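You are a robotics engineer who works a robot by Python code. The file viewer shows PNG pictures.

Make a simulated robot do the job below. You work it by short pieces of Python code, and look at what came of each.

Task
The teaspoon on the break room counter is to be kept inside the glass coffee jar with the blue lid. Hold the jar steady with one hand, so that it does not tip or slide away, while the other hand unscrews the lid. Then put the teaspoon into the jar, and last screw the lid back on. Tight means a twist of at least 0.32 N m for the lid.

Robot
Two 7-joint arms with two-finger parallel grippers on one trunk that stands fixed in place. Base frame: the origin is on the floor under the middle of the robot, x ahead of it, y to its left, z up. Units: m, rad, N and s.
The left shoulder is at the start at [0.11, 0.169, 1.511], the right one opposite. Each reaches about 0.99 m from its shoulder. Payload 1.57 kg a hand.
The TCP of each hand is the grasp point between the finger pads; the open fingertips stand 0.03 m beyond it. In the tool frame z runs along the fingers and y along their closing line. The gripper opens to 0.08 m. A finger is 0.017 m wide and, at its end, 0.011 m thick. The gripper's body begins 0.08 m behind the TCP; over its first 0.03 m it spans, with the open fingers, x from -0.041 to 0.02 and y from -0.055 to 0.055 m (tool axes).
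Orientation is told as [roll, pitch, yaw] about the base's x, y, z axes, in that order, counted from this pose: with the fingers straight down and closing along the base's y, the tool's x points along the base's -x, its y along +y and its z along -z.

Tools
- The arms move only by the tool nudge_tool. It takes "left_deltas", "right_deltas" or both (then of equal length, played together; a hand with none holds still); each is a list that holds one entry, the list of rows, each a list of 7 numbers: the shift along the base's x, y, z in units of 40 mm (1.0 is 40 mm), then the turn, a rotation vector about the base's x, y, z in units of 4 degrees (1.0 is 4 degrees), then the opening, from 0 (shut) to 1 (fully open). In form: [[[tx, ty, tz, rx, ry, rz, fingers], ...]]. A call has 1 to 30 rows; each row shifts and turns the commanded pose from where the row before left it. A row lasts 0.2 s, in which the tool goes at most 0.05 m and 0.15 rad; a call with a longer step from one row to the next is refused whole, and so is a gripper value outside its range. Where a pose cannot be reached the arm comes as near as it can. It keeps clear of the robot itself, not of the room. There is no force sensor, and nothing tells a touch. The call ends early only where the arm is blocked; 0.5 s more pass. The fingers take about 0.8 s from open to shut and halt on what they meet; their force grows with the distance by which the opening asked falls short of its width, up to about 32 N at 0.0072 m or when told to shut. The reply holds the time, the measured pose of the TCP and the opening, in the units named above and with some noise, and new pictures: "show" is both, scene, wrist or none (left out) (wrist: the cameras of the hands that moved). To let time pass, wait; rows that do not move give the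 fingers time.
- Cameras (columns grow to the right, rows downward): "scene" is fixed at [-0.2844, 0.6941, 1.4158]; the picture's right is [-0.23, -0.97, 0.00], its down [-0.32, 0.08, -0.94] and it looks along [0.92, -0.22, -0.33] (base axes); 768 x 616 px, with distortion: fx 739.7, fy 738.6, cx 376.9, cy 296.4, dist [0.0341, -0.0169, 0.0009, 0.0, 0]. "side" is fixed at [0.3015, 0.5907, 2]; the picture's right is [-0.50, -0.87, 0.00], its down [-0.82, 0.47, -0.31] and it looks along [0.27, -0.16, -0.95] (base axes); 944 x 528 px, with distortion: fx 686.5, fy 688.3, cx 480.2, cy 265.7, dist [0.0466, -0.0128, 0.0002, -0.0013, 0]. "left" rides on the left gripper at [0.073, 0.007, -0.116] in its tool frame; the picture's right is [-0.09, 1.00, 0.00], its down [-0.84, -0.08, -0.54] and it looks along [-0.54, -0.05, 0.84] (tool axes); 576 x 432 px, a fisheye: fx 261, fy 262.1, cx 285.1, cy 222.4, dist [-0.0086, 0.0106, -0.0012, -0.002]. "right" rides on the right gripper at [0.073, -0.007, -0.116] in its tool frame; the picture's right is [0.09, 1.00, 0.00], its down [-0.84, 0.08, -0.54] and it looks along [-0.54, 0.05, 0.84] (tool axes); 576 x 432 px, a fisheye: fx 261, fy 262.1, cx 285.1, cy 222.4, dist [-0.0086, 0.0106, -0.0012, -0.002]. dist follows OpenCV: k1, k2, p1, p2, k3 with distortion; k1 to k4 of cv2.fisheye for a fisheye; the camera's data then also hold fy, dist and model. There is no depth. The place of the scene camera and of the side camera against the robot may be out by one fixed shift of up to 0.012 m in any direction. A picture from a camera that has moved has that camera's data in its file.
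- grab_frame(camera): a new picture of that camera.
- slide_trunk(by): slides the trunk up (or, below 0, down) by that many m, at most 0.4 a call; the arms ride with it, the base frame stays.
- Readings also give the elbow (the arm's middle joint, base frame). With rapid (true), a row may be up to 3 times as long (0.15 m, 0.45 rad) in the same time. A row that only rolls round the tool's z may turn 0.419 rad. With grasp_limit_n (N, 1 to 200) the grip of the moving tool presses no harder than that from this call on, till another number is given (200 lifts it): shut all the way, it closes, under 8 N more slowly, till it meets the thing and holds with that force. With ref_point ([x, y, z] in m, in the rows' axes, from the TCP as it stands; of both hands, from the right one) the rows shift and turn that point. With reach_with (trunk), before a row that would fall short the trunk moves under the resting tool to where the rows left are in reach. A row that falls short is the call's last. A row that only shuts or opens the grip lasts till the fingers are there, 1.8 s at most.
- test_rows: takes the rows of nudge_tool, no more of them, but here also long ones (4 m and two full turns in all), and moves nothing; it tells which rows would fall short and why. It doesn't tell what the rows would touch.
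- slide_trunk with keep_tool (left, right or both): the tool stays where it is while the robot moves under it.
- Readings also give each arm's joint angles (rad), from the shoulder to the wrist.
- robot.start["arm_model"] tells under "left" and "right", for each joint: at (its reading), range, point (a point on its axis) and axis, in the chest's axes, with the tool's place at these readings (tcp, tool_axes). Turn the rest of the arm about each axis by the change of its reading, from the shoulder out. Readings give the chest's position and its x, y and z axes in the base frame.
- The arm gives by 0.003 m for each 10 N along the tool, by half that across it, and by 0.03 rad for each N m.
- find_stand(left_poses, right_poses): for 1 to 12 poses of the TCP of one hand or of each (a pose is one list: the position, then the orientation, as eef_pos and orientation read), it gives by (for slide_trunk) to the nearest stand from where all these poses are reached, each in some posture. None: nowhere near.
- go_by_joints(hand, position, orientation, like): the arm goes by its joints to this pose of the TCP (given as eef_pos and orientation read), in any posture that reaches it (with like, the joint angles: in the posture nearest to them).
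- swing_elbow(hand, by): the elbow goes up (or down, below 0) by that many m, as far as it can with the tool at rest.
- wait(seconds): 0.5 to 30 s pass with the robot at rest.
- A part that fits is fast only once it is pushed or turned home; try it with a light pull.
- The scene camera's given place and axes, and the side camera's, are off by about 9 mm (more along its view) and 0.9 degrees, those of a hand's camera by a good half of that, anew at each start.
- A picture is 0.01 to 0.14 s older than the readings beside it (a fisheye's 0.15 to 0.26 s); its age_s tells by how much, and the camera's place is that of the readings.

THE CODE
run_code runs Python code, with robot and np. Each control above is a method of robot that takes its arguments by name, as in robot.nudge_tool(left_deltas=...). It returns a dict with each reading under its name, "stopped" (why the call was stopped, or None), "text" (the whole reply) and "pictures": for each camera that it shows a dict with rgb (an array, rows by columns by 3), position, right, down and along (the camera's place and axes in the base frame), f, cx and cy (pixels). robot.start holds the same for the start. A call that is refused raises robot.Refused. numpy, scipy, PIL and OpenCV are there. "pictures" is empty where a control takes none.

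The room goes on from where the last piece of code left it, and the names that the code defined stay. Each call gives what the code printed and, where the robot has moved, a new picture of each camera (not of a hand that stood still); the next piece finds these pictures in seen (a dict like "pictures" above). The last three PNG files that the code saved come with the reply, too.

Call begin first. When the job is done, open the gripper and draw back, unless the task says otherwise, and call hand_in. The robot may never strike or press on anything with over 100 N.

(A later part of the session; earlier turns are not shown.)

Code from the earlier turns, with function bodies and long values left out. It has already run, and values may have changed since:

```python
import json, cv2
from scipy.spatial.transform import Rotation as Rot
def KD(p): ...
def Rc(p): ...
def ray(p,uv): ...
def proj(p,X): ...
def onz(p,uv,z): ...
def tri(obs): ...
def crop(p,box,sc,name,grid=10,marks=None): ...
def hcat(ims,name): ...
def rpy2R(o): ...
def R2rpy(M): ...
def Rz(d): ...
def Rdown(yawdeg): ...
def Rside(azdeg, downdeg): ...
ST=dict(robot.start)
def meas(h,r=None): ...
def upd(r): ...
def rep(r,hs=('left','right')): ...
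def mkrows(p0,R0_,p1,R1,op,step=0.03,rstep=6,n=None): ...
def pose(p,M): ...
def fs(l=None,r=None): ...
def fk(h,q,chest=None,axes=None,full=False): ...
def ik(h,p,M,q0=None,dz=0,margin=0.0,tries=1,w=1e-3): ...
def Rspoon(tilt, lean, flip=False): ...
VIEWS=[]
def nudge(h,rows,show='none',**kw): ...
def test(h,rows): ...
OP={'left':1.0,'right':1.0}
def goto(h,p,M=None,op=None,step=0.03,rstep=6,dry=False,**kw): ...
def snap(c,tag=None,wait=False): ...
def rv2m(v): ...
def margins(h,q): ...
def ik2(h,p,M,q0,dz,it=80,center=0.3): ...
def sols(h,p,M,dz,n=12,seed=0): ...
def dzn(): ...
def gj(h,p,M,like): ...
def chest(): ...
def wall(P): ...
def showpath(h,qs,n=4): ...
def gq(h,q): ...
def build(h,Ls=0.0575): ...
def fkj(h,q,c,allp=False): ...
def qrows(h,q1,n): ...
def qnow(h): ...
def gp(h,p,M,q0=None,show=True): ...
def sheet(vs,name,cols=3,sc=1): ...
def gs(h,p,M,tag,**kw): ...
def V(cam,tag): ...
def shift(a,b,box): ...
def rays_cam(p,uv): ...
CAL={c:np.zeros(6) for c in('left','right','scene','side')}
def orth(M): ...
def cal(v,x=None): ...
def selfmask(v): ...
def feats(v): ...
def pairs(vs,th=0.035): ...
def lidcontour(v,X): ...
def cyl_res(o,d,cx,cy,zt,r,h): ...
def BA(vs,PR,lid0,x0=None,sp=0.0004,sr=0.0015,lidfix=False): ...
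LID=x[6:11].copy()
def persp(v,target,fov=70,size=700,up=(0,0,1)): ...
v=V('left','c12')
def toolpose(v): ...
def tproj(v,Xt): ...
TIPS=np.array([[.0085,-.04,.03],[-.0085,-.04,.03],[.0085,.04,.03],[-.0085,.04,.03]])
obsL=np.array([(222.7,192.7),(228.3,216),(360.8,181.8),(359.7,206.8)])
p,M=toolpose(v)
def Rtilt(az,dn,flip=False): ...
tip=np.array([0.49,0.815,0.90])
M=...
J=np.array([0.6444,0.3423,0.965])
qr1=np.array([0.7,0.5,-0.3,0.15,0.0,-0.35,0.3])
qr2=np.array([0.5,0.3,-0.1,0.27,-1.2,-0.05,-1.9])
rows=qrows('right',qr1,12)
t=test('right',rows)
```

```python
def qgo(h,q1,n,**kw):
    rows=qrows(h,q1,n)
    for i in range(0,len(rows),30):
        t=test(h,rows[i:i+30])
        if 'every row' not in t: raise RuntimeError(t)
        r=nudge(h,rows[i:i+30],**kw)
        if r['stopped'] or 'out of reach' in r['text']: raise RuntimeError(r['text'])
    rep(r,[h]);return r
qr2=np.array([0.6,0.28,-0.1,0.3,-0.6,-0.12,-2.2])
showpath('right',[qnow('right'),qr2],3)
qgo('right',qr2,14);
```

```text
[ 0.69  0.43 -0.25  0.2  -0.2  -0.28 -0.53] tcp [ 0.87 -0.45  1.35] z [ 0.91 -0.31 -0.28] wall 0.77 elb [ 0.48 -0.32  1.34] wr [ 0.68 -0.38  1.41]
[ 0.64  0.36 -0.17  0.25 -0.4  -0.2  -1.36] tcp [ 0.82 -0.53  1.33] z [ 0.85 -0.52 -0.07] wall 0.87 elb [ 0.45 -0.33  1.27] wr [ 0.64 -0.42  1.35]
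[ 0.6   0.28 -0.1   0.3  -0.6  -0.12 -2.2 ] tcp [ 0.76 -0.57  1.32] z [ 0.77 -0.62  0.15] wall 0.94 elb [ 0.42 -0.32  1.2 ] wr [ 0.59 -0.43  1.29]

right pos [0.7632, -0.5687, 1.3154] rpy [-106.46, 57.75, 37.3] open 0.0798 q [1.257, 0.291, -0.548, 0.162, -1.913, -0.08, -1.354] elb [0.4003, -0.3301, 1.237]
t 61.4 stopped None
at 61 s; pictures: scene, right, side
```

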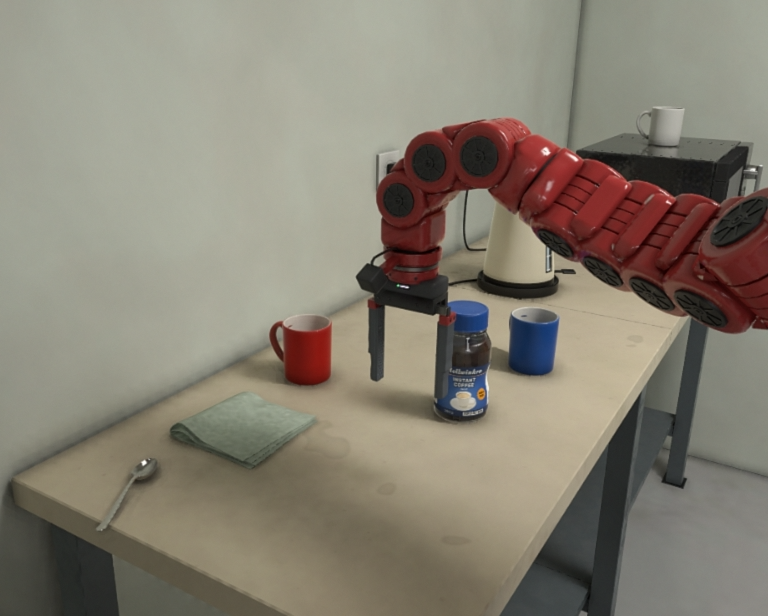

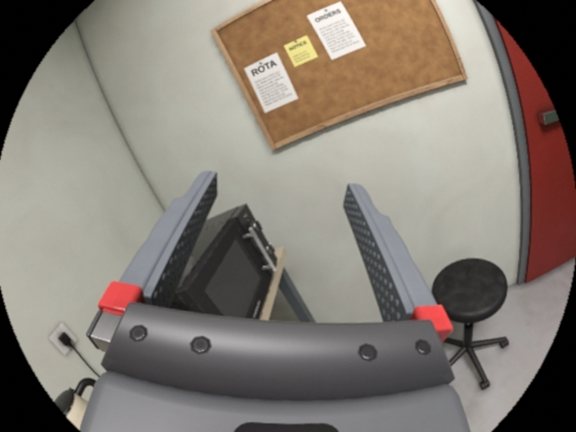

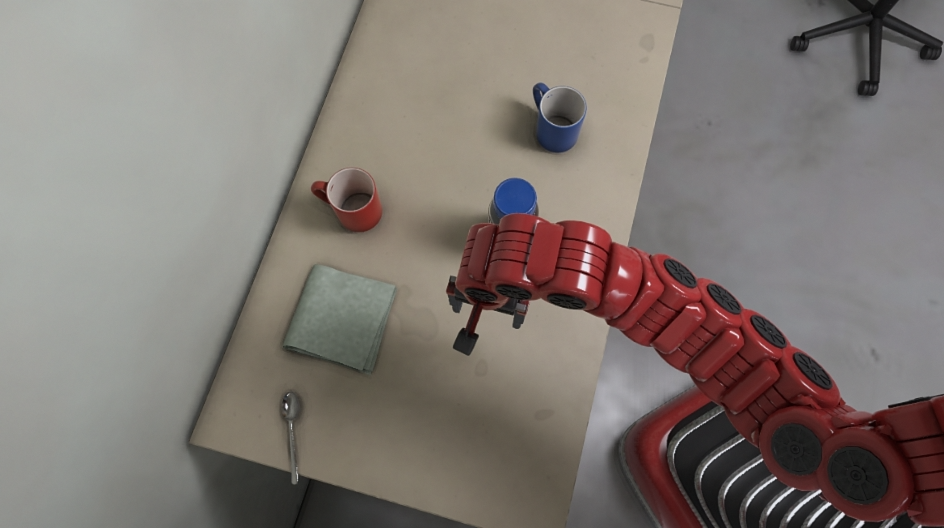

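```python
tip=np.array([0.49,0.815,0.895])
for az,dn in ((10,30),(15,35),(20,40),(20,45),(30,50),(35,55)):
    M=Rtilt(az,dn)
    for dz in (-0.15,-0.22,-0.3):
        o,e=sols('left',tip-0.03*M[:,2],M,dz,n=8)
        print(az,dn,dz,round(e,3),[(round(m),q.round(2).tolist(),pts[3].round(2).tolist()) for m,q,pts in o[:2]])
```

```text
10 30 -0.15 0.051 []
10 30 -0.22 0.015 []
10 30 -0.3 0.001 [(19, [1.34, 0.54, 0.04, -0.02, -2.12, 0.42, -1.43], [0.19, 0.59, 1.06]), (19, [1.34, 0.54, 0.04, -0.02, 1.03, -0.42, 1.71], [0.19, 0.59, 1.06])]
15 35 -0.15 0.023 []
15 35 -0.22 0.0 [(32, [1.23, 0.46, 0.08, 0.05, -2.2, 0.41, -1.31], [0.21, 0.57, 1.07]), (28, [1.14, 0.48, 0.15, 0.01, 0.97, -0.4, 1.75], [0.22, 0.57, 1.09])]
15 35 -0.3 0.0 [(30, [1.17, 0.47, 0.13, 0.1, -2.24, 0.47, -1.11], [0.21, 0.57, 1.03]), (24, [0.99, 0.51, 0.25, 0.05, 0.92, -0.46, 1.9], [0.22, 0.57, 1.05])]
20 40 -0.15 0.0 [(30, [1.26, 0.47, 0.03, -0.01, -2.27, 0.33, -1.34], [0.22, 0.57, 1.13]), (30, [1.27, 0.47, 0.02, -0.01, 0.87, -0.32, 1.8], [0.22, 0.57, 1.13])]
20 40 -0.22 0.0 [(32, [1.06, 0.44, 0.17, 0.1, -2.3, 0.43, -1.08], [0.23, 0.56, 1.07]), (25, [0.88, 0.5, 0.29, 0.0, 0.87, -0.4, 1.84], [0.25, 0.55, 1.11])]
20 40 -0.3 0.0 [(30, [1.06, 0.47, 0.18, 0.14, -2.35, 0.48, -0.94], [0.23, 0.56, 1.03]), (23, [0.84, 0.51, 0.32, 0.06, 0.8, -0.46, 2.02], [0.25, 0.55, 1.06])]
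20 45 -0.15 0.004 []
20 45 -0.22 0.0 [(25, [0.99, 0.5, 0.2, 0.02, 0.73, -0.41, 1.98], [0.25, 0.56, 1.11]), (24, [1.1, 0.47, 0.13, 0.07, -2.44, 0.43, -1.05], [0.24, 0.56, 1.09])]
20 45 -0.3 0.0 [(22, [1.11, 0.5, 0.12, 0.1, -2.48, 0.49, -0.92], [0.24, 0.57, 1.06]), (21, [0.97, 0.52, 0.22, 0.07, 0.67, -0.47, 2.12], [0.25, 0.56, 1.07])]
30 50 -0.15 0.0 [(19, [0.95, 0.45, 0.18, 0.06, -2.53, 0.37, -0.9], [0.27, 0.54, 1.13])]
30 50 -0.22 0.0 [(22, [0.74, 0.52, 0.32, 0.01, 0.57, -0.39, 2.17], [0.28, 0.54, 1.13]), (17, [0.9, 0.45, 0.22, 0.11, -2.56, 0.44, -0.78], [0.27, 0.54, 1.09])]
30 50 -0.3 0.0 [(20, [0.77, 0.53, 0.31, 0.07, 0.5, -0.47, 2.32], [0.28, 0.54, 1.08]), (14, [0.94, 0.49, 0.2, 0.14, -2.62, 0.5, -0.69], [0.27, 0.55, 1.06])]
35 55 -0.15 0.0 [(9, [0.96, 0.48, 0.14, 0.03, -2.71, 0.36, -0.74], [0.29, 0.54, 1.15])]
35 55 -0.22 0.0 [(8, [0.89, 0.48, 0.19, 0.09, -2.72, 0.44, -0.66], [0.29, 0.54, 1.11])]
35 55 -0.3 0.0 [(18, [0.84, 0.54, 0.23, 0.07, 0.35, -0.48, 2.49], [0.29, 0.54, 1.09]), (5, [0.96, 0.52, 0.15, 0.11, -2.78, 0.5, -0.58], [0.29, 0.55, 1.08])]
at 61 s; pictures: none, as the robot has not moved
```

```python
print(dzn(),qnow('left'))
q1=np.array([1.45,0.42,-0.5,0.14,-0.3,-0.6,-0.6])
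q2=np.array([1.15,0.46,-0.1,0.08,0.3,-0.52,0.8])
e,q3,pts=ik2('left',np.array([0.44,0.79,0.99]),Rtilt(20,40),np.array([1.0,0.48,0.2,0.03,0.8,-0.4,1.9]),-0.22);print(e,q3)
showpath('left',[qnow('left'),q1,q2,q3],3)
```

```text
0.006199999999999983 [ 1.253  0.236 -0.579  0.286 -0.908 -0.684 -1.597]
2.6686723602443734e-16 [ 0.87582999  0.43078776  0.35361112  0.16779631  0.96152049 -0.51859871
  2.19149612]
[ 1.32  0.3  -0.55  0.24 -0.71 -0.66 -1.26] tcp [0.55 0.5  1.05] z [ 0.06  0.07 -1.  ] wall 0.34 elb [0.38 0.36 1.27] wr [0.53 0.48 1.27]
[ 1.38  0.36 -0.53  0.19 -0.5  -0.63 -0.93] tcp [0.56 0.54 1.07] z [ 0.1   0.1  -0.99] wall 0.3 elb [0.38 0.4  1.29] wr [0.54 0.51 1.29]
[ 1.45  0.42 -0.5   0.14 -0.3  -0.6  -0.6 ] tcp [0.55 0.57 1.09] z [ 0.11  0.1  -0.99] wall 0.28 elb [0.36 0.44 1.32] wr [0.53 0.55 1.3 ]

[ 1.35  0.43 -0.37  0.12 -0.1  -0.57 -0.13] tcp [0.55 0.59 1.07] z [ 0.15  0.01 -0.99] wall 0.27 elb [0.35 0.47 1.31] wr [0.51 0.59 1.28]
[ 1.25  0.45 -0.23  0.1   0.1  -0.55  0.33] tcp [0.54 0.62 1.06] z [ 0.23 -0.05 -0.97] wall 0.26 elb [0.34 0.5  1.31] wr [0.49 0.63 1.27]
[ 1.15  0.46 -0.1   0.08  0.3  -0.52  0.8 ] tcp [0.54 0.65 1.06] z [ 0.35 -0.08 -0.93] wall 0.24 elb [0.32 0.52 1.31] wr [0.46 0.67 1.26]

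[ 1.06  0.45  0.05  0.11  0.52 -0.52  1.26] tcp [0.52 0.71 1.1 ] z [ 0.52 -0.01 -0.85] wall 0.21 elb [0.29 0.54 1.31] wr [0.41 0.71 1.28]
[ 0.97  0.44  0.2   0.14  0.74 -0.52  1.73] tcp [0.48 0.75 1.15] z [ 0.64  0.12 -0.76] wall 0.19 elb [0.25 0.55 1.31] wr [0.34 0.73 1.31]
[ 0.88  0.43  0.35  0.17  0.96 -0.52  2.19] tcp [0.44 0.79 1.22] z [ 0.72  0.26 -0.64] wall 0.19 elb [0.21 0.54 1.32] wr [0.28 0.73 1.35]
at 61 s; pictures: none, as the robot has not moved
```

```python
qgo('left',q1,8)
def qany(h,q,n=12):
    try: return gq(h,q)
    except robot.Refused as e:
        print('refused, rows instead'); return qgo(h,q,n)
qany('left',q2);snap('left','s0',True)
qany('left',q3);snap('left','s1',True)
def trunk(by,keep=None):
    r=robot.slide_trunk(by=float(by),**({'keep_tool':keep} if keep else {}));upd(r);rep(r);print('dz',round(dzn(),4));return r
trunk(-0.12);snap('left','s2',True);
```

```text
left pos [0.5529, 0.5708, 1.086] rpy [5.27, -6.42, -1.15] open 0.08 q [1.388, 0.396, -0.468, 0.169, -0.34, -0.614, -0.646] elb [0.3663, 0.4332, 1.3074]
t 63.7 stopped None
left pos [0.5368, 0.652, 1.0684] rpy [-19.77, 7.96, 98.38] open 0.08 q [1.117, 0.447, -0.077, 0.11, 0.309, -0.545, 0.813] elb [0.326, 0.5198, 1.3076]
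t 65.9 stopped None
left pos [0.4407, 0.7888, 1.2189] rpy [-0.17, 49.96, -160.08] open 0.08 q [0.808, 0.442, 0.394, 0.15, 0.967, -0.517, 2.152] elb [0.2159, 0.5378, 1.333]
t 68.7 stopped None
left pos [0.4399, 0.7915, 1.0998] rpy [-0.29, 49.96, -160.14] open 0.08 q [0.812, 0.442, 0.394, 0.152, 0.965, -0.518, 2.154] elb [0.2151, 0.5391, 1.2152]
right pos [0.7629, -0.5678, 1.1969] rpy [-106.57, 57.64, 37.13] open 0.0798 q [1.253, 0.291, -0.545, 0.159, -1.958, -0.082, -1.302] elb [0.399, -0.3328, 1.12]
t 71.6 stopped None
dz -0.1122
at 72 s; pictures: scene, right, left, side
```

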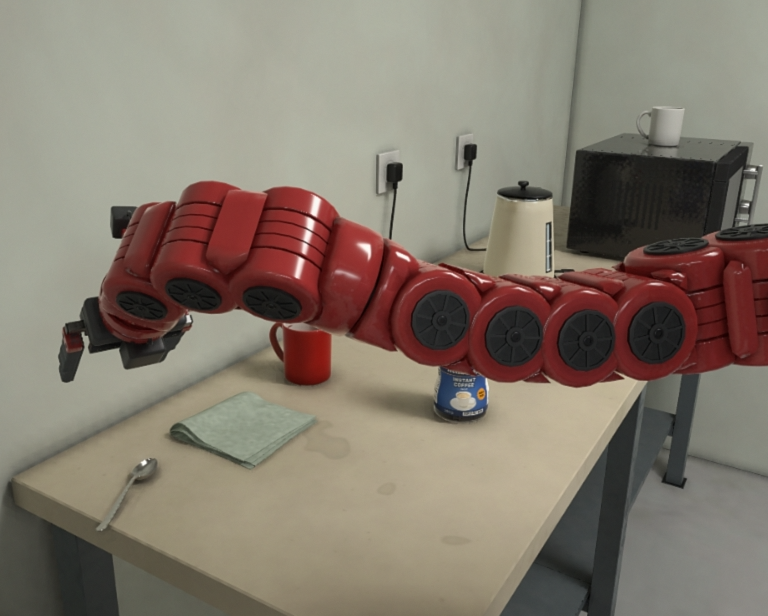

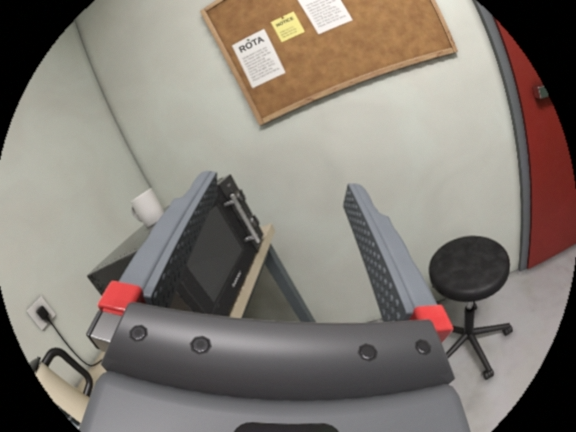

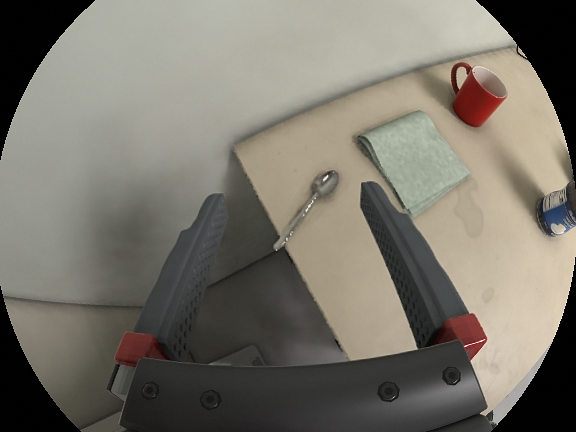

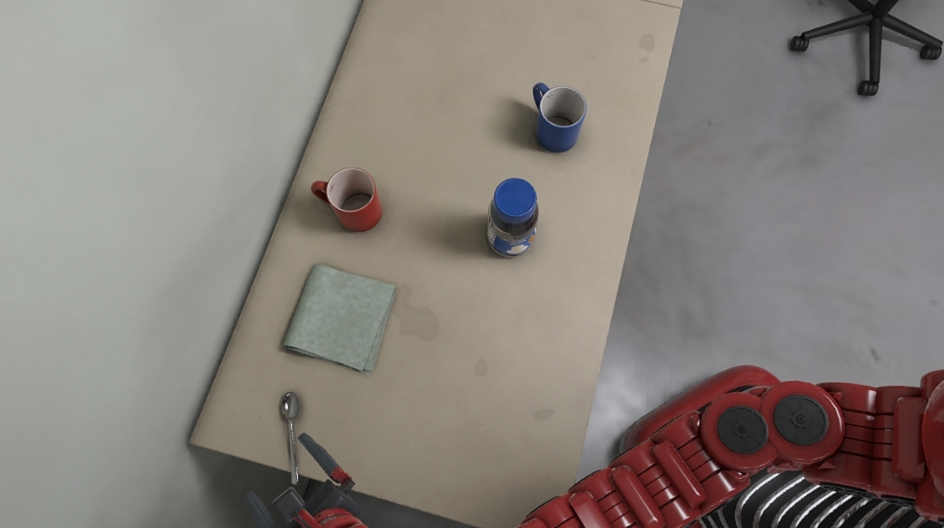

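```python
trunk(-0.11);snap('left','s3',True)
gs('left',[0.47,0.81,0.965],Rtilt(20,40),'s4')
gs('left',[0.48,0.80,0.96],Rtilt(55,25),'s5')
gs('left',[0.50,0.76,0.96],Rtilt(70,15),'s6')
gs('left',[0.50,0.72,0.96],Rtilt(45,45),'s7')
sheet([v for v in VIEWS if v['cam']=='left'][-6:],'a.png')
```

```text
left pos [0.4389, 0.7907, 0.9909] rpy [-0.29, 49.96, -160.14] open 0.08 q [0.813, 0.44, 0.393, 0.152, 0.969, -0.517, 2.154] elb [0.2158, 0.535, 1.1007]
right pos [0.7629, -0.5674, 1.0865] rpy [-106.57, 57.52, 37.24] open 0.0798 q [1.253, 0.291, -0.545, 0.157, -1.974, -0.082, -1.285] elb [0.3993, -0.3277, 1.0098]
t 74.1 stopped None
dz -0.2195
s4 [0.4692, 0.8124, 0.966] [   0.3   50.1 -159.8] [0.915, 0.496, 0.274, 0.059, 0.829, -0.447, 2.012] -0.22
s5 [0.4809, 0.7989, 0.959] [   0.5   64.8 -124.9] [0.269, 0.255, 0.623, 0.201, 0.929, -0.264, 3.03] -0.222
Traceback (most recent call last):
  File "code34", line 5, in <module>
    gs('left',[0.50,0.76,0.96],Rtilt(70,15),'s6')
    ~~^^^^^^^^^^^^^^^^^^^^^^^^^^^^^^^^^^^^^^^^^^^
  File "code23", line 4, in gs
    if 'every row' not in t: raise RuntimeError(str(tag)+' '+t)
                             ^^^^^^^^^^^^^^^^^^^^^^^^^^^^^^^^^^
RuntimeError: s6 left hand would fall short: row 1, 2, 3, 4 (row 1: joint 3, 7 at its end (1 is at the shoulder); short by 0.013 m and 0.087 rad; another posture of the arm reaches the last pose; with reach_with the robot looks for a place from which the rows are in reach)
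at 79 s; pictures: scene, right, left, side
```

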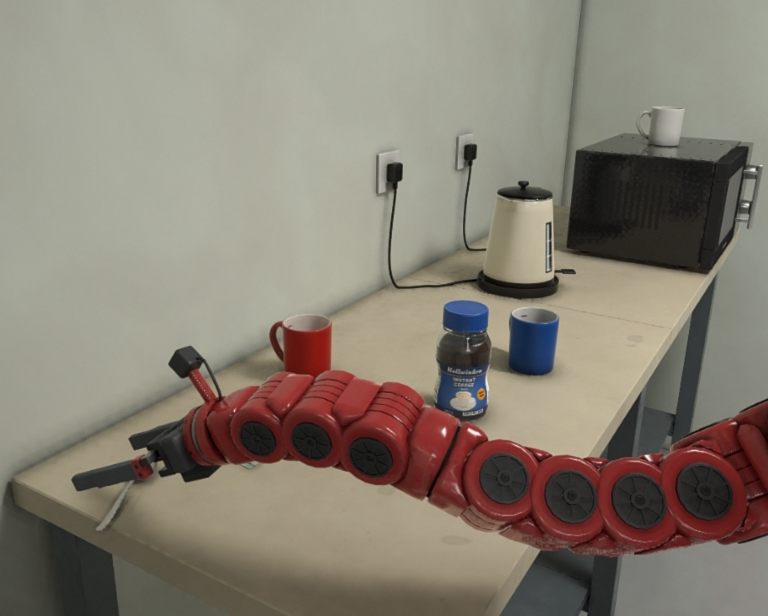

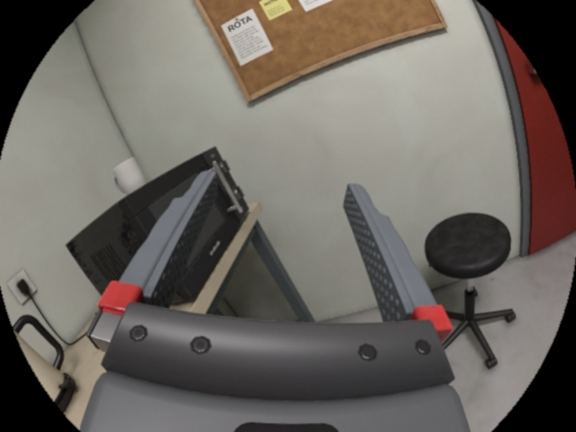

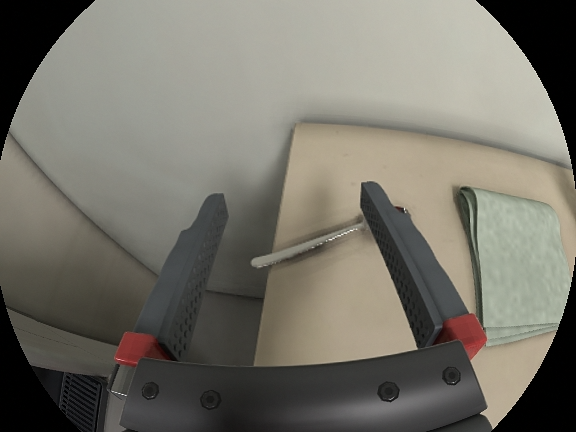

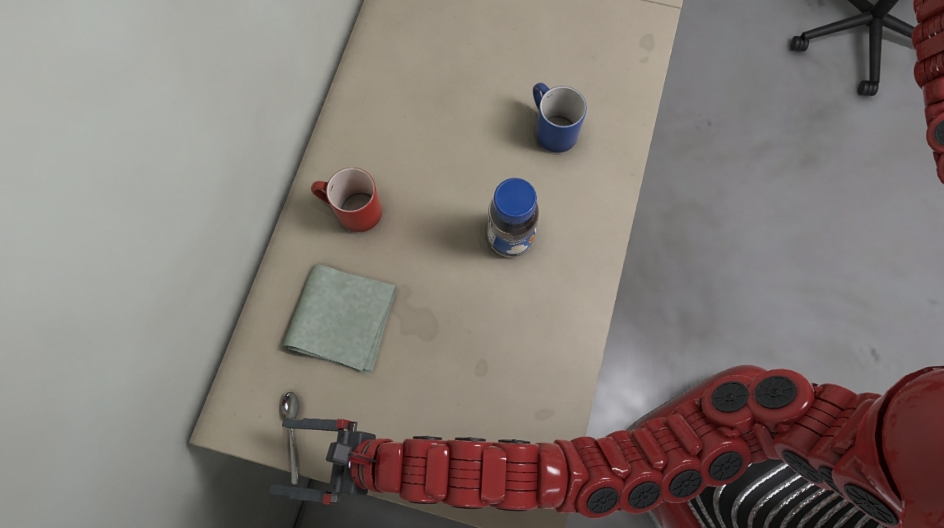

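```python
print(ST['left_elbow'],fkj('left',qnow('left'),chest(),True)[3].round(3))
LV=[v for v in VIEWS if v['cam']=='left']
PR=pairs(LV,0.015);print([(LV[i]['tag'],LV[j]['tag'],len(a)) for i,j,a,b in PR if j>=11])
x=BA(LV,PR,LID,CAL['left']);CAL['left']=x[:6];LID=x[6:11].copy()
print(tproj(V('left','s5'),TIPS).round(1),obsL)
crop(V('left','s5'),(240,180,420,290),8,'a.png')
crop(V('left','s4'),(200,110,400,290),6,'b.png')
crop(V('left','s3'),(220,110,400,290),6,'c.png');
```

```text
[0.2507, 0.4526, 1.0192] [[0.11  0.168 1.289]
 [0.11  0.169 1.204]
 [0.124 0.173 1.149]
 [0.151 0.18  1.099]
 [0.19  0.191 1.057]
 [0.212 0.232 1.024]
 [0.21  0.288 1.01 ]
 [0.216 0.345 1.005]
 [0.229 0.401 1.009]
 [0.25  0.453 1.021]
 [0.277 0.5   1.04 ]
 [0.303 0.544 1.059]
 [0.334 0.593 1.064]
 [0.365 0.64  1.054]
 [0.396 0.684 1.028]]
[('v1', 's0', 80), ('v1', 's1', 57), ('v1', 's2', 31), ('v1', 's3', 4), ('c0', 's0', 28), ('c0', 's1', 4), ('c0', 's2', 16), ('c1', 's0', 16), ('c1', 's1', 8), ('c1', 's2', 14), ('c2', 's0', 6), ('c2', 's1', 7), ('c2', 's3', 4), ('c3', 's0', 7), ('c4', 's0', 15), ('c4', 's1', 10), ('c4', 's2', 7), ('c5', 's1', 9), ('c5', 's2', 5), ('c6', 's0', 14), ('c6', 's2', 11), ('c7', 's0', 11), ('c7', 's1', 10), ('c7', 's2', 13), ('c8', 's0', 10), ('c8', 's1', 5), ('c12', 's0', 14), ('c12', 's1', 18), ('c12', 's2', 16), ('s0', 's1', 29), ('s0', 's2', 49), ('s0', 's3', 14), ('s0', 's4', 11), ('s0', 's5', 9), ('s1', 's2', 101), ('s1', 's3', 38), ('s1', 's4', 25), ('s1', 's5', 12), ('s2', 's3', 105), ('s2', 's4', 71), ('s2', 's5', 30), ('s3', 's4', 149), ('s3', 's5', 47), ('s4', 's5', 50)]
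cam mm [-4.32 -4.25  8.11] deg [-0.45 -0.02 -0.14] lid [0.6443 0.3421 1.0449 0.0317 0.0272] med 0.43
sd [0.17 0.34 0.61 0.51 0.71 1.05 0.18 0.17 0.69 0.07 0.28]
view rms mm [0.46 0.53 0.48] deg [0.06 0.06 0.06]
[[223.4 193.1]
 [228.9 217.4]
 [359.3 182.7]
 [357.8 207.9]] [[222.7 192.7]
 [228.3 216. ]
 [360.8 181.8]
 [359.7 206.8]]
at 79 s; pictures: a.png, b.png, c.png
```

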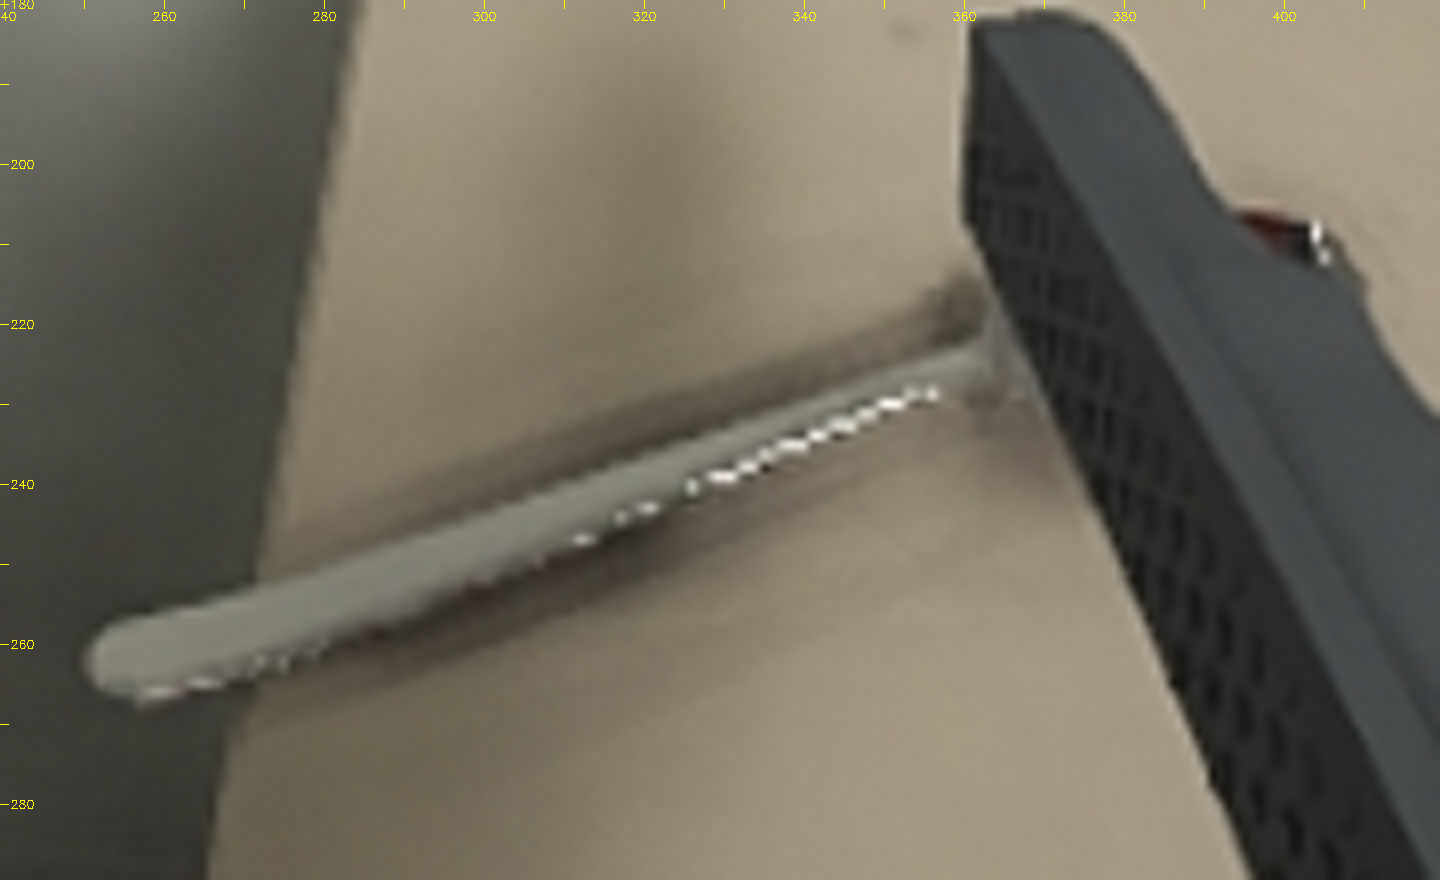

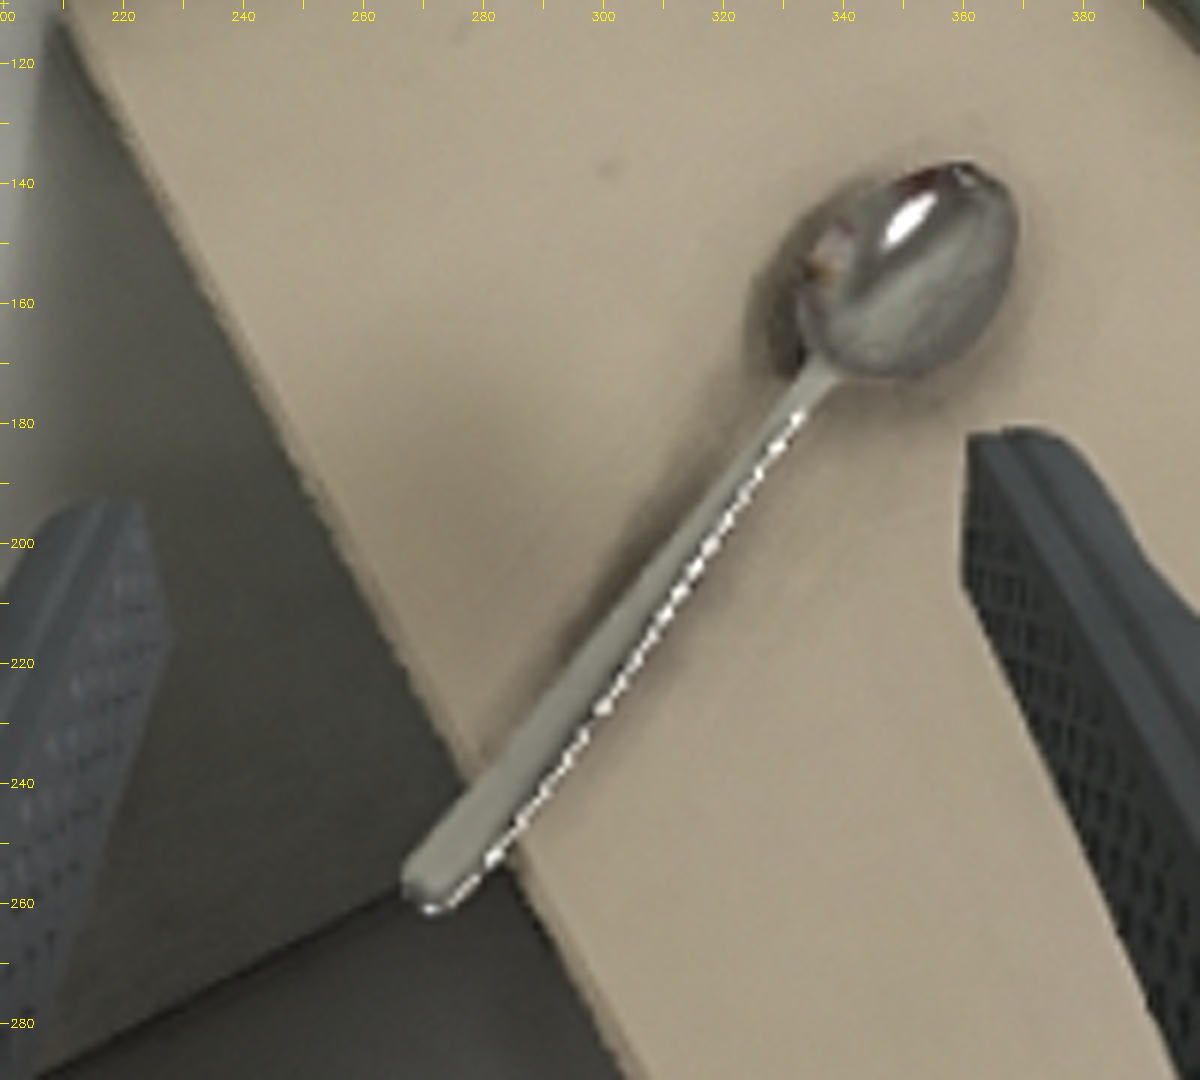

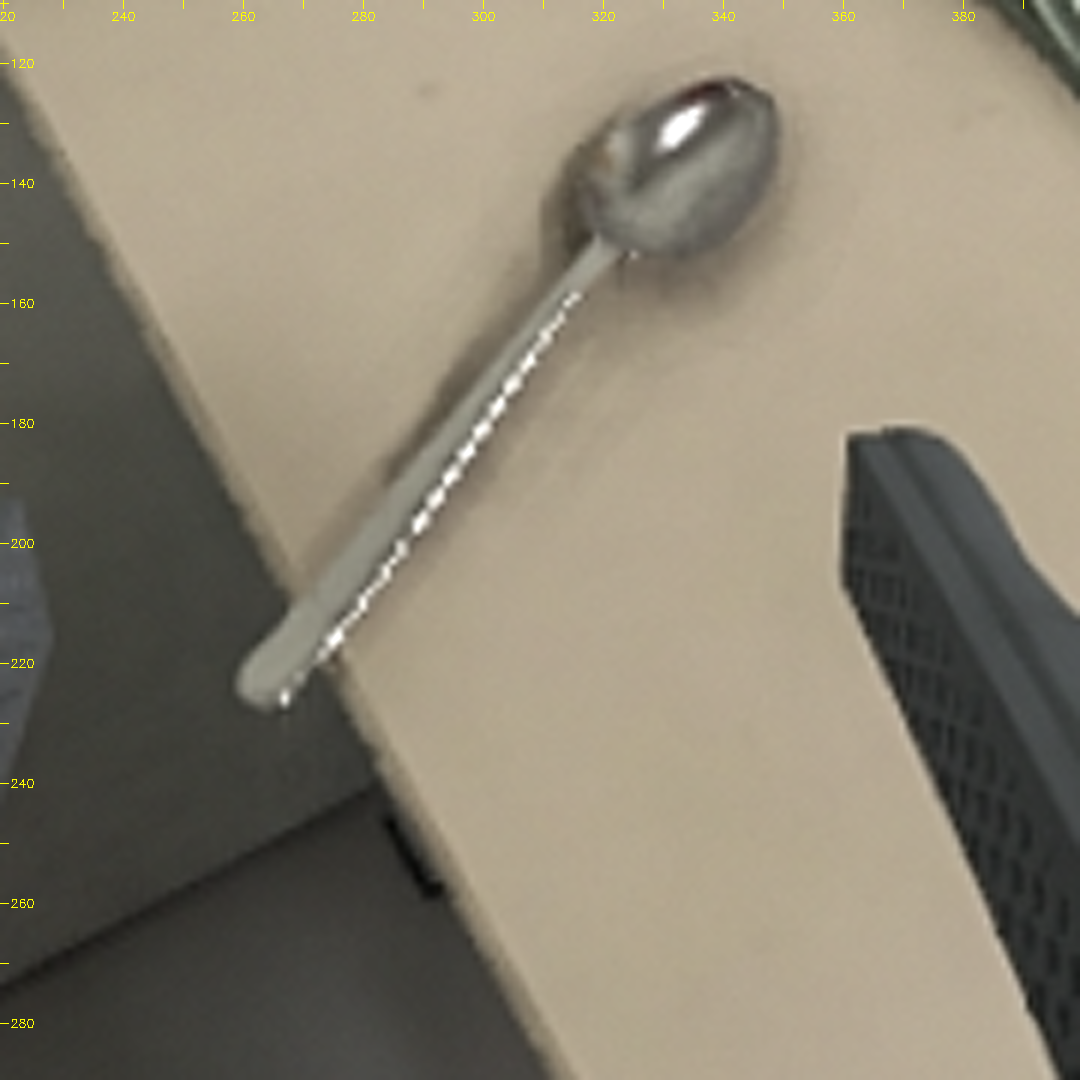

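```python
s3,s4,s5=[cal(V('left',t)) for t in('s3','s4','s5')]
print('speck',tri([(s4,(300.5,137.3)),(s3,(290.7,124.3)),(s5,(352.5,183))]))
print('end',tri([(s4,(269.5,259.5)),(s3,(261,226.3)),(s5,(250.5,263.3))]))
print('neck',tri([(s4,(336,171.5)),(s3,(320.5,151)),(s5,(361,225))]))
print('tip',tri([(s4,(365,138.7)),(s3,(346,124)),(s5,(409,213))]))
def ortho(v,x0,x1,y0,y1,z,res=0.0005):
    w=cal(v);X,Y=np.meshgrid(np.arange(x1,x0,-res),np.arange(y1,y0,-res),indexing='ij')
    uv=proj(w,np.stack([X.ravel(),Y.ravel(),np.full(X.size,z)],1)).reshape(X.shape+(2,)).astype(np.float32)
    return cv2.remap(np.ascontiguousarray(v['rgb']),uv[...,0],uv[...,1],cv2.INTER_CUBIC),cv2.remap(selfmask(v),uv[...,0],uv[...,1],cv2.INTER_NEAREST)
def hp(im):
    g=im.astype(np.float32).mean(2);return cv2.GaussianBlur(g,(0,0),2)-cv2.GaussianBlur(g,(0,0),8)
def zscan(va,vb,box,zs=np.arange(0.875,0.911,0.002)):
    out=[]
    for z in zs:
        a,ma=ortho(va,*box,z);b,mb=ortho(vb,*box,z);m=cv2.erode(ma&mb,np.ones((31,31),np.uint8))>0
        if m.sum()<2000: return None
        out.append(np.corrcoef(hp(a)[m],hp(b)[m])[0,1])
    out=np.array(out);k=out.argmax()
    if 0<k<len(zs)-1: return round(zs[k]+0.002*0.5*(out[k-1]-out[k+1])/(out[k-1]-2*out[k]+out[k+1]),4),round(out[k],2)
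    return zs[k],out[k]
for a,b,box in [('v1','c12',(0.42,0.65,0.44,0.58)),('c12','c8',(0.5,0.65,0.46,0.58)),('c12','s2',(0.42,0.63,0.48,0.58)),('c12','s0',(0.42,0.63,0.48,0.58)),('c12','c6',(0.40,0.63,0.42,0.58)),('s4','s5',(0.56,0.62,0.81,0.88)),('s3','s5',(0.56,0.62,0.81,0.88)),('s4','s5',(0.45,0.53,0.70,0.78))]:
    print(a,b,zscan(V('left',a),V('left',b),box))
hcat([ortho(V('left',t),0.43,0.62,0.75,0.87,0.891,0.00025)[0] for t in('s3','s4','s5')],'a.png')
```

```text
speck (array([0.5788244 , 0.83935056, 0.88074163]), [0.0007, 0.0016, 0.001])
end (array([0.4592353 , 0.83282598, 0.88181422]), [0.0013, 0.0017, 0.0011])
neck (array([0.54414856, 0.79831634, 0.89398961]), [0.0004, 0.0012, 0.0008])
tip (array([0.58602144, 0.77951068, 0.89308801]), [0.0009, 0.0015, 0.0006])
v1 c12 (np.float64(0.8819), np.float64(0.72))
c12 c8 (np.float64(0.8789), np.float64(0.62))
c12 s2 (np.float64(0.8823), np.float64(0.78))
c12 s0 (np.float64(0.8825), np.float64(0.72))
c12 c6 (np.float64(0.8791), np.float64(0.65))
s4 s5 (np.float64(0.8837), np.float64(0.55))
s3 s5 (np.float64(0.9082), np.float64(0.48))
s4 s5 (np.float64(0.875), np.float64(-0.02412671172689594))
at 79 s; pictures: a.png
```

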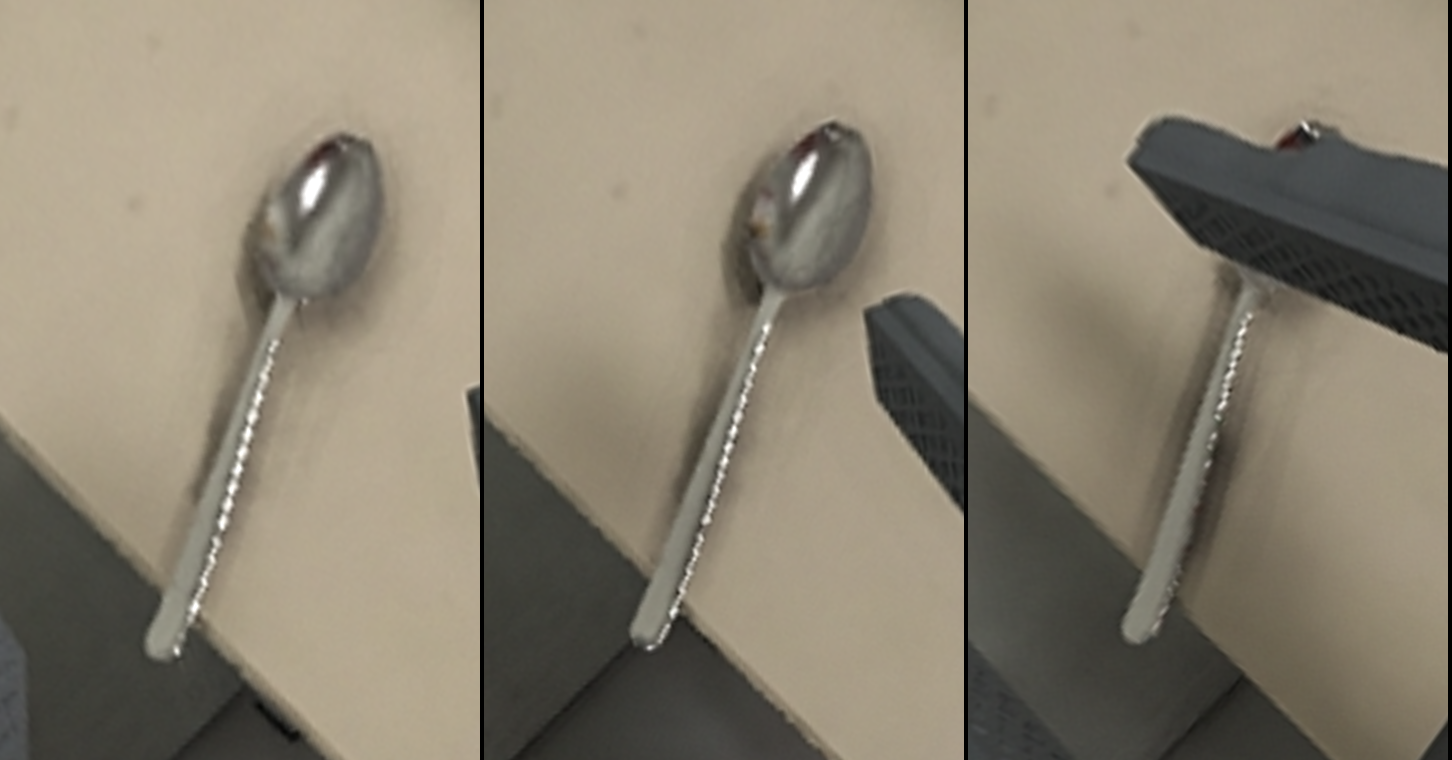

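```python
ZC=0.881
E=np.array([0.459,0.8325,0.882]);N_=np.array([0.544,0.798,0.893]);ax=(N_-E)/np.linalg.norm(N_-E)
def unit(az): return np.array([np.cos(np.radians(az)),np.sin(np.radians(az)),0])
def cornerpose(G,az,dn,zc,ahead=0.003):
    M=Rtilt(az,dn);c=np.array([G[0],G[1],zc])+ahead*unit(az)
    return c-M@np.array([-0.0085,0,0.03]),M
G=E+0.058*ax;print(G)
for az,dn in ((15,32),(20,32),(20,37),(25,35),(25,40)):
    p,M=cornerpose(G,az,dn,ZC+0.002)
    for dz in (-0.22,-0.27,-0.32):
        e,q,pts=ik2('left',p,M,np.array([1.0,0.48,0.2,0.03,0.8,-0.4,1.9]),dz)
        print(az,dn,dz,round(e,4),q.round(2),margins('left',q).round(0),pts[3].round(2))
print('second grasp, over the end edge')
for P_ in ([0.36,0.735],[0.33,0.705],[0.30,0.675]):
  for az,dn in ((-20,20),(-5,20),(10,20)):
    M=Rtilt(az,dn);p=np.array(P_+[0.882])-0.02*M[:,2];out=[]
    for dz in (-0.07,-0.15,-0.22):
        e,q,pts=ik2('left',p,M,np.array([1.3,0.4,0.2,0.1,1.2,-0.5,1.5]),dz);out.append((round(e,3),round(margins('left',q).min())))
    print(P_,az,dn,out)
```

```text
[0.5123597  0.81084224 0.88890537]
15 32 -0.22 0.0013 [ 1.27  0.49  0.03 -0.02  1.03 -0.35  1.69] [ 68.  26.  69.  63. 105.  57.  75.] [0.22 0.57 1.09]
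15 32 -0.27 0.0 [ 1.14  0.47  0.12  0.06  0.97 -0.41  1.91] [ 75.  30.  58.  82. 108.  46.  63.] [0.23 0.57 1.04]
15 32 -0.32 0.0 [ 1.1   0.49  0.15  0.08  0.94 -0.45  2.01] [ 78.  28.  55.  87. 110.  40.  57.] [0.23 0.57 1.02]
20 32 -0.22 0.0 [ 1.    0.42  0.2   0.08  1.04 -0.38  1.92] [ 84.  38.  49.  86. 105.  51.  62.] [0.24 0.55 1.05]
20 32 -0.27 0.0 [ 0.93  0.43  0.25  0.11  1.01 -0.42  2.03] [ 88.  36.  43.  93. 106.  45.  56.] [0.24 0.55 1.02]
20 32 -0.32 0.0 [ 0.92  0.45  0.27  0.13  0.97 -0.45  2.13] [ 88.  33.  41.  97. 108.  40.  50.] [0.24 0.55 1.  ]
20 37 -0.22 0.0 [ 1.04  0.45  0.16  0.07  0.89 -0.39  1.99] [ 82.  34.  54.  84. 113.  50.  58.] [0.25 0.55 1.07]
20 37 -0.27 0.0 [ 0.97  0.46  0.21  0.09  0.87 -0.43  2.08] [ 85.  32.  48.  90. 114.  44.  53.] [0.25 0.55 1.04]
20 37 -0.32 0.0 [ 0.97  0.48  0.22  0.11  0.83 -0.46  2.16] [ 86.  28.  47.  93. 117.  38.  48.] [0.25 0.56 1.02]
25 35 -0.22 0.0 [ 0.85  0.41  0.28  0.11  0.98 -0.38  2.08] [ 92.  41.  40.  92. 108.  52.  53.] [0.25 0.53 1.05]
25 35 -0.27 0.0 [ 0.82  0.42  0.31  0.13  0.95 -0.42  2.18] [ 94.  38.  36.  98. 110.  45.  47.] [0.25 0.53 1.02]
25 35 -0.32 0.0 [ 0.82  0.45  0.32  0.15  0.9  -0.45  2.26] [ 94.  34.  36. 101. 113.  40.  42.] [0.25 0.54 1.  ]
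25 40 -0.22 0.0 [ 0.88  0.44  0.24  0.09  0.83 -0.39  2.13] [ 90.  36.  44.  88. 116.  50.  50.] [0.26 0.54 1.07]
25 40 -0.27 0.0 [ 0.85  0.45  0.27  0.11  0.8  -0.43  2.22] [ 92.  33.  41.  93. 118.  43.  45.] [0.26 0.54 1.04]
25 40 -0.32 0.0 [ 0.86  0.48  0.27  0.12  0.75 -0.46  2.28] [ 92.  29.  41.  97. 121.  38.  41.] [0.26 0.54 1.02]
second grasp, over the end edge
[0.36, 0.735] -20 20 [(0.104, 25), (0.085, 17), (0.067, 14)]
[0.36, 0.735] -5 20 [(0.053, 37), (0.025, 30), (0.0, 23)]
[0.36, 0.735] 10 20 [(0.004, 42), (0.0, 33), (0.0, 30)]
[0.33, 0.705] -20 20 [(0.09, 19), (0.056, 17), (0.041, 11)]
[0.33, 0.705] -5 20 [(0.04, 29), (0.0, 21), (0.0, 11)]
[0.33, 0.705] 10 20 [(0.0, 33), (0.0, 30), (0.0, 28)]
[0.3, 0.675] -20 20 [(0.063, 19), (0.036, 11), (0.009, 2)]
[0.3, 0.675] -5 20 [(0.018, 19), (0.0, 11), (0.0, 7)]
[0.3, 0.675] 10 20 [(0.0, 30), (0.0, 29), (0.0, 27)]
at 79 s; pictures: none, as the robot has not moved
```

```python
def overcounter(P):
    return min(0.718*P[0]+0.696*P[1]-0.488, -( -0.702*(P[0]-0.59)+0.712*(P[1]-0.938)))
def armclear(h,q=None):
    pts=fkj(h,qnow(h) if q is None else q,chest(),True)[3][:-1]
    d=[np.hypot(max(0,-overcounter(P)),max(0,P[2]-ZC)) for P in pts];return round(min(d)-0.06,3)
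CM={h:list(meas(h)) for h in('left','right')}
def sync(h,g=1.0):
    p,M=meas(h);CM[h][0]=CM[h][0]+g*(p-CM[h][0]);CM[h][1]=rv2m(g*Rot.from_matrix(M@CM[h][1].T).as_rotvec())@CM[h][1]
def mv(h,p=None,M=None,op=None,step=0.025,rstep=5,tag=None,check=True,quiet=False,**kw):
    p0,M0=CM[h];p=p0 if p is None else np.array(p,float);M=M0 if M is None else orth(M)
    op=OP[h] if op is None else op
    rows=mkrows(p0,M0,p,M,op,step,rstep)
    if check:
        t=test(h,rows if len(rows)<=30 else mkrows(p0,M0,p,M,op,n=30))
        if 'every row' not in t: raise RuntimeError(t)
    OP[h]=op;r=nudge(h,rows,**kw);CM[h]=[p.copy(),M.copy()]
    if r['stopped'] or 'out of reach' in r['text'] or 'block' in r['text']:
        sync(h);raise RuntimeError(r['text'])
    v=None
    if tag: v=snap(h,tag,True)
    if not quiet: status(h,tag)
    return v
def status(h,tag=''):
    pm,Mm=meas(h);p,M=CM[h]
    print(tag or '',h,pm,'err mm',((pm-p)*1e3).round(1),'deg',np.degrees(Rot.from_matrix(Mm@M.T).as_rotvec()).round(2),'open',ST[h+'_opening'],'q',ST[h+'_joint angles'],'dz',round(dzn(),3),'clr',armclear(h))
def grip(h,op,n=1,**kw):
    OP[h]=op;r=nudge(h,[[0,0,0,0,0,0,float(op)]]*n,**kw);status(h);return r
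G=E+0.055*ax
pg,Mg=cornerpose(G,20,33,ZC+0.002)
mv('left',pg+[0,0,0.055],Mg)
mv('left',pg+[0,0,0.03],Mg,op=0.55,tag='h1');upd(robot.wait(seconds=0.5));v=snap('left','h1');status('left')
def spoonmarks(v,E,N): return proj(cal(v),np.array([E+(N-E)*s for s in np.linspace(0,1,10)]))
crop(v,(200,110,400,290),6,'a.png',marks=spoonmarks(v,E,N_));
```

```text
left [0.4919 0.8039 0.9608] err mm [-1.2 -2.1 -0.7] deg [0.23 0.01 0.19] open 0.08 q [0.866, 0.443, 0.298, 0.103, 1.009, -0.429, 2.037] dz -0.222 clr 0.132
h1 left [0.4931 0.8042 0.9357] err mm [-0.  -1.8 -0.8] deg [0.09 0.21 0.16] open 0.0441 q [0.892, 0.438, 0.278, 0.091, 1.023, -0.412, 1.984] dz -0.222 clr 0.123
 left [0.4931 0.8043 0.9357] err mm [-0.  -1.7 -0.8] deg [0.09 0.21 0.16] open 0.0441 q [0.892, 0.438, 0.278, 0.091, 1.023, -0.412, 1.984] dz -0.222 clr 0.123
at 84 s; pictures: scene, left, side, a.png
```

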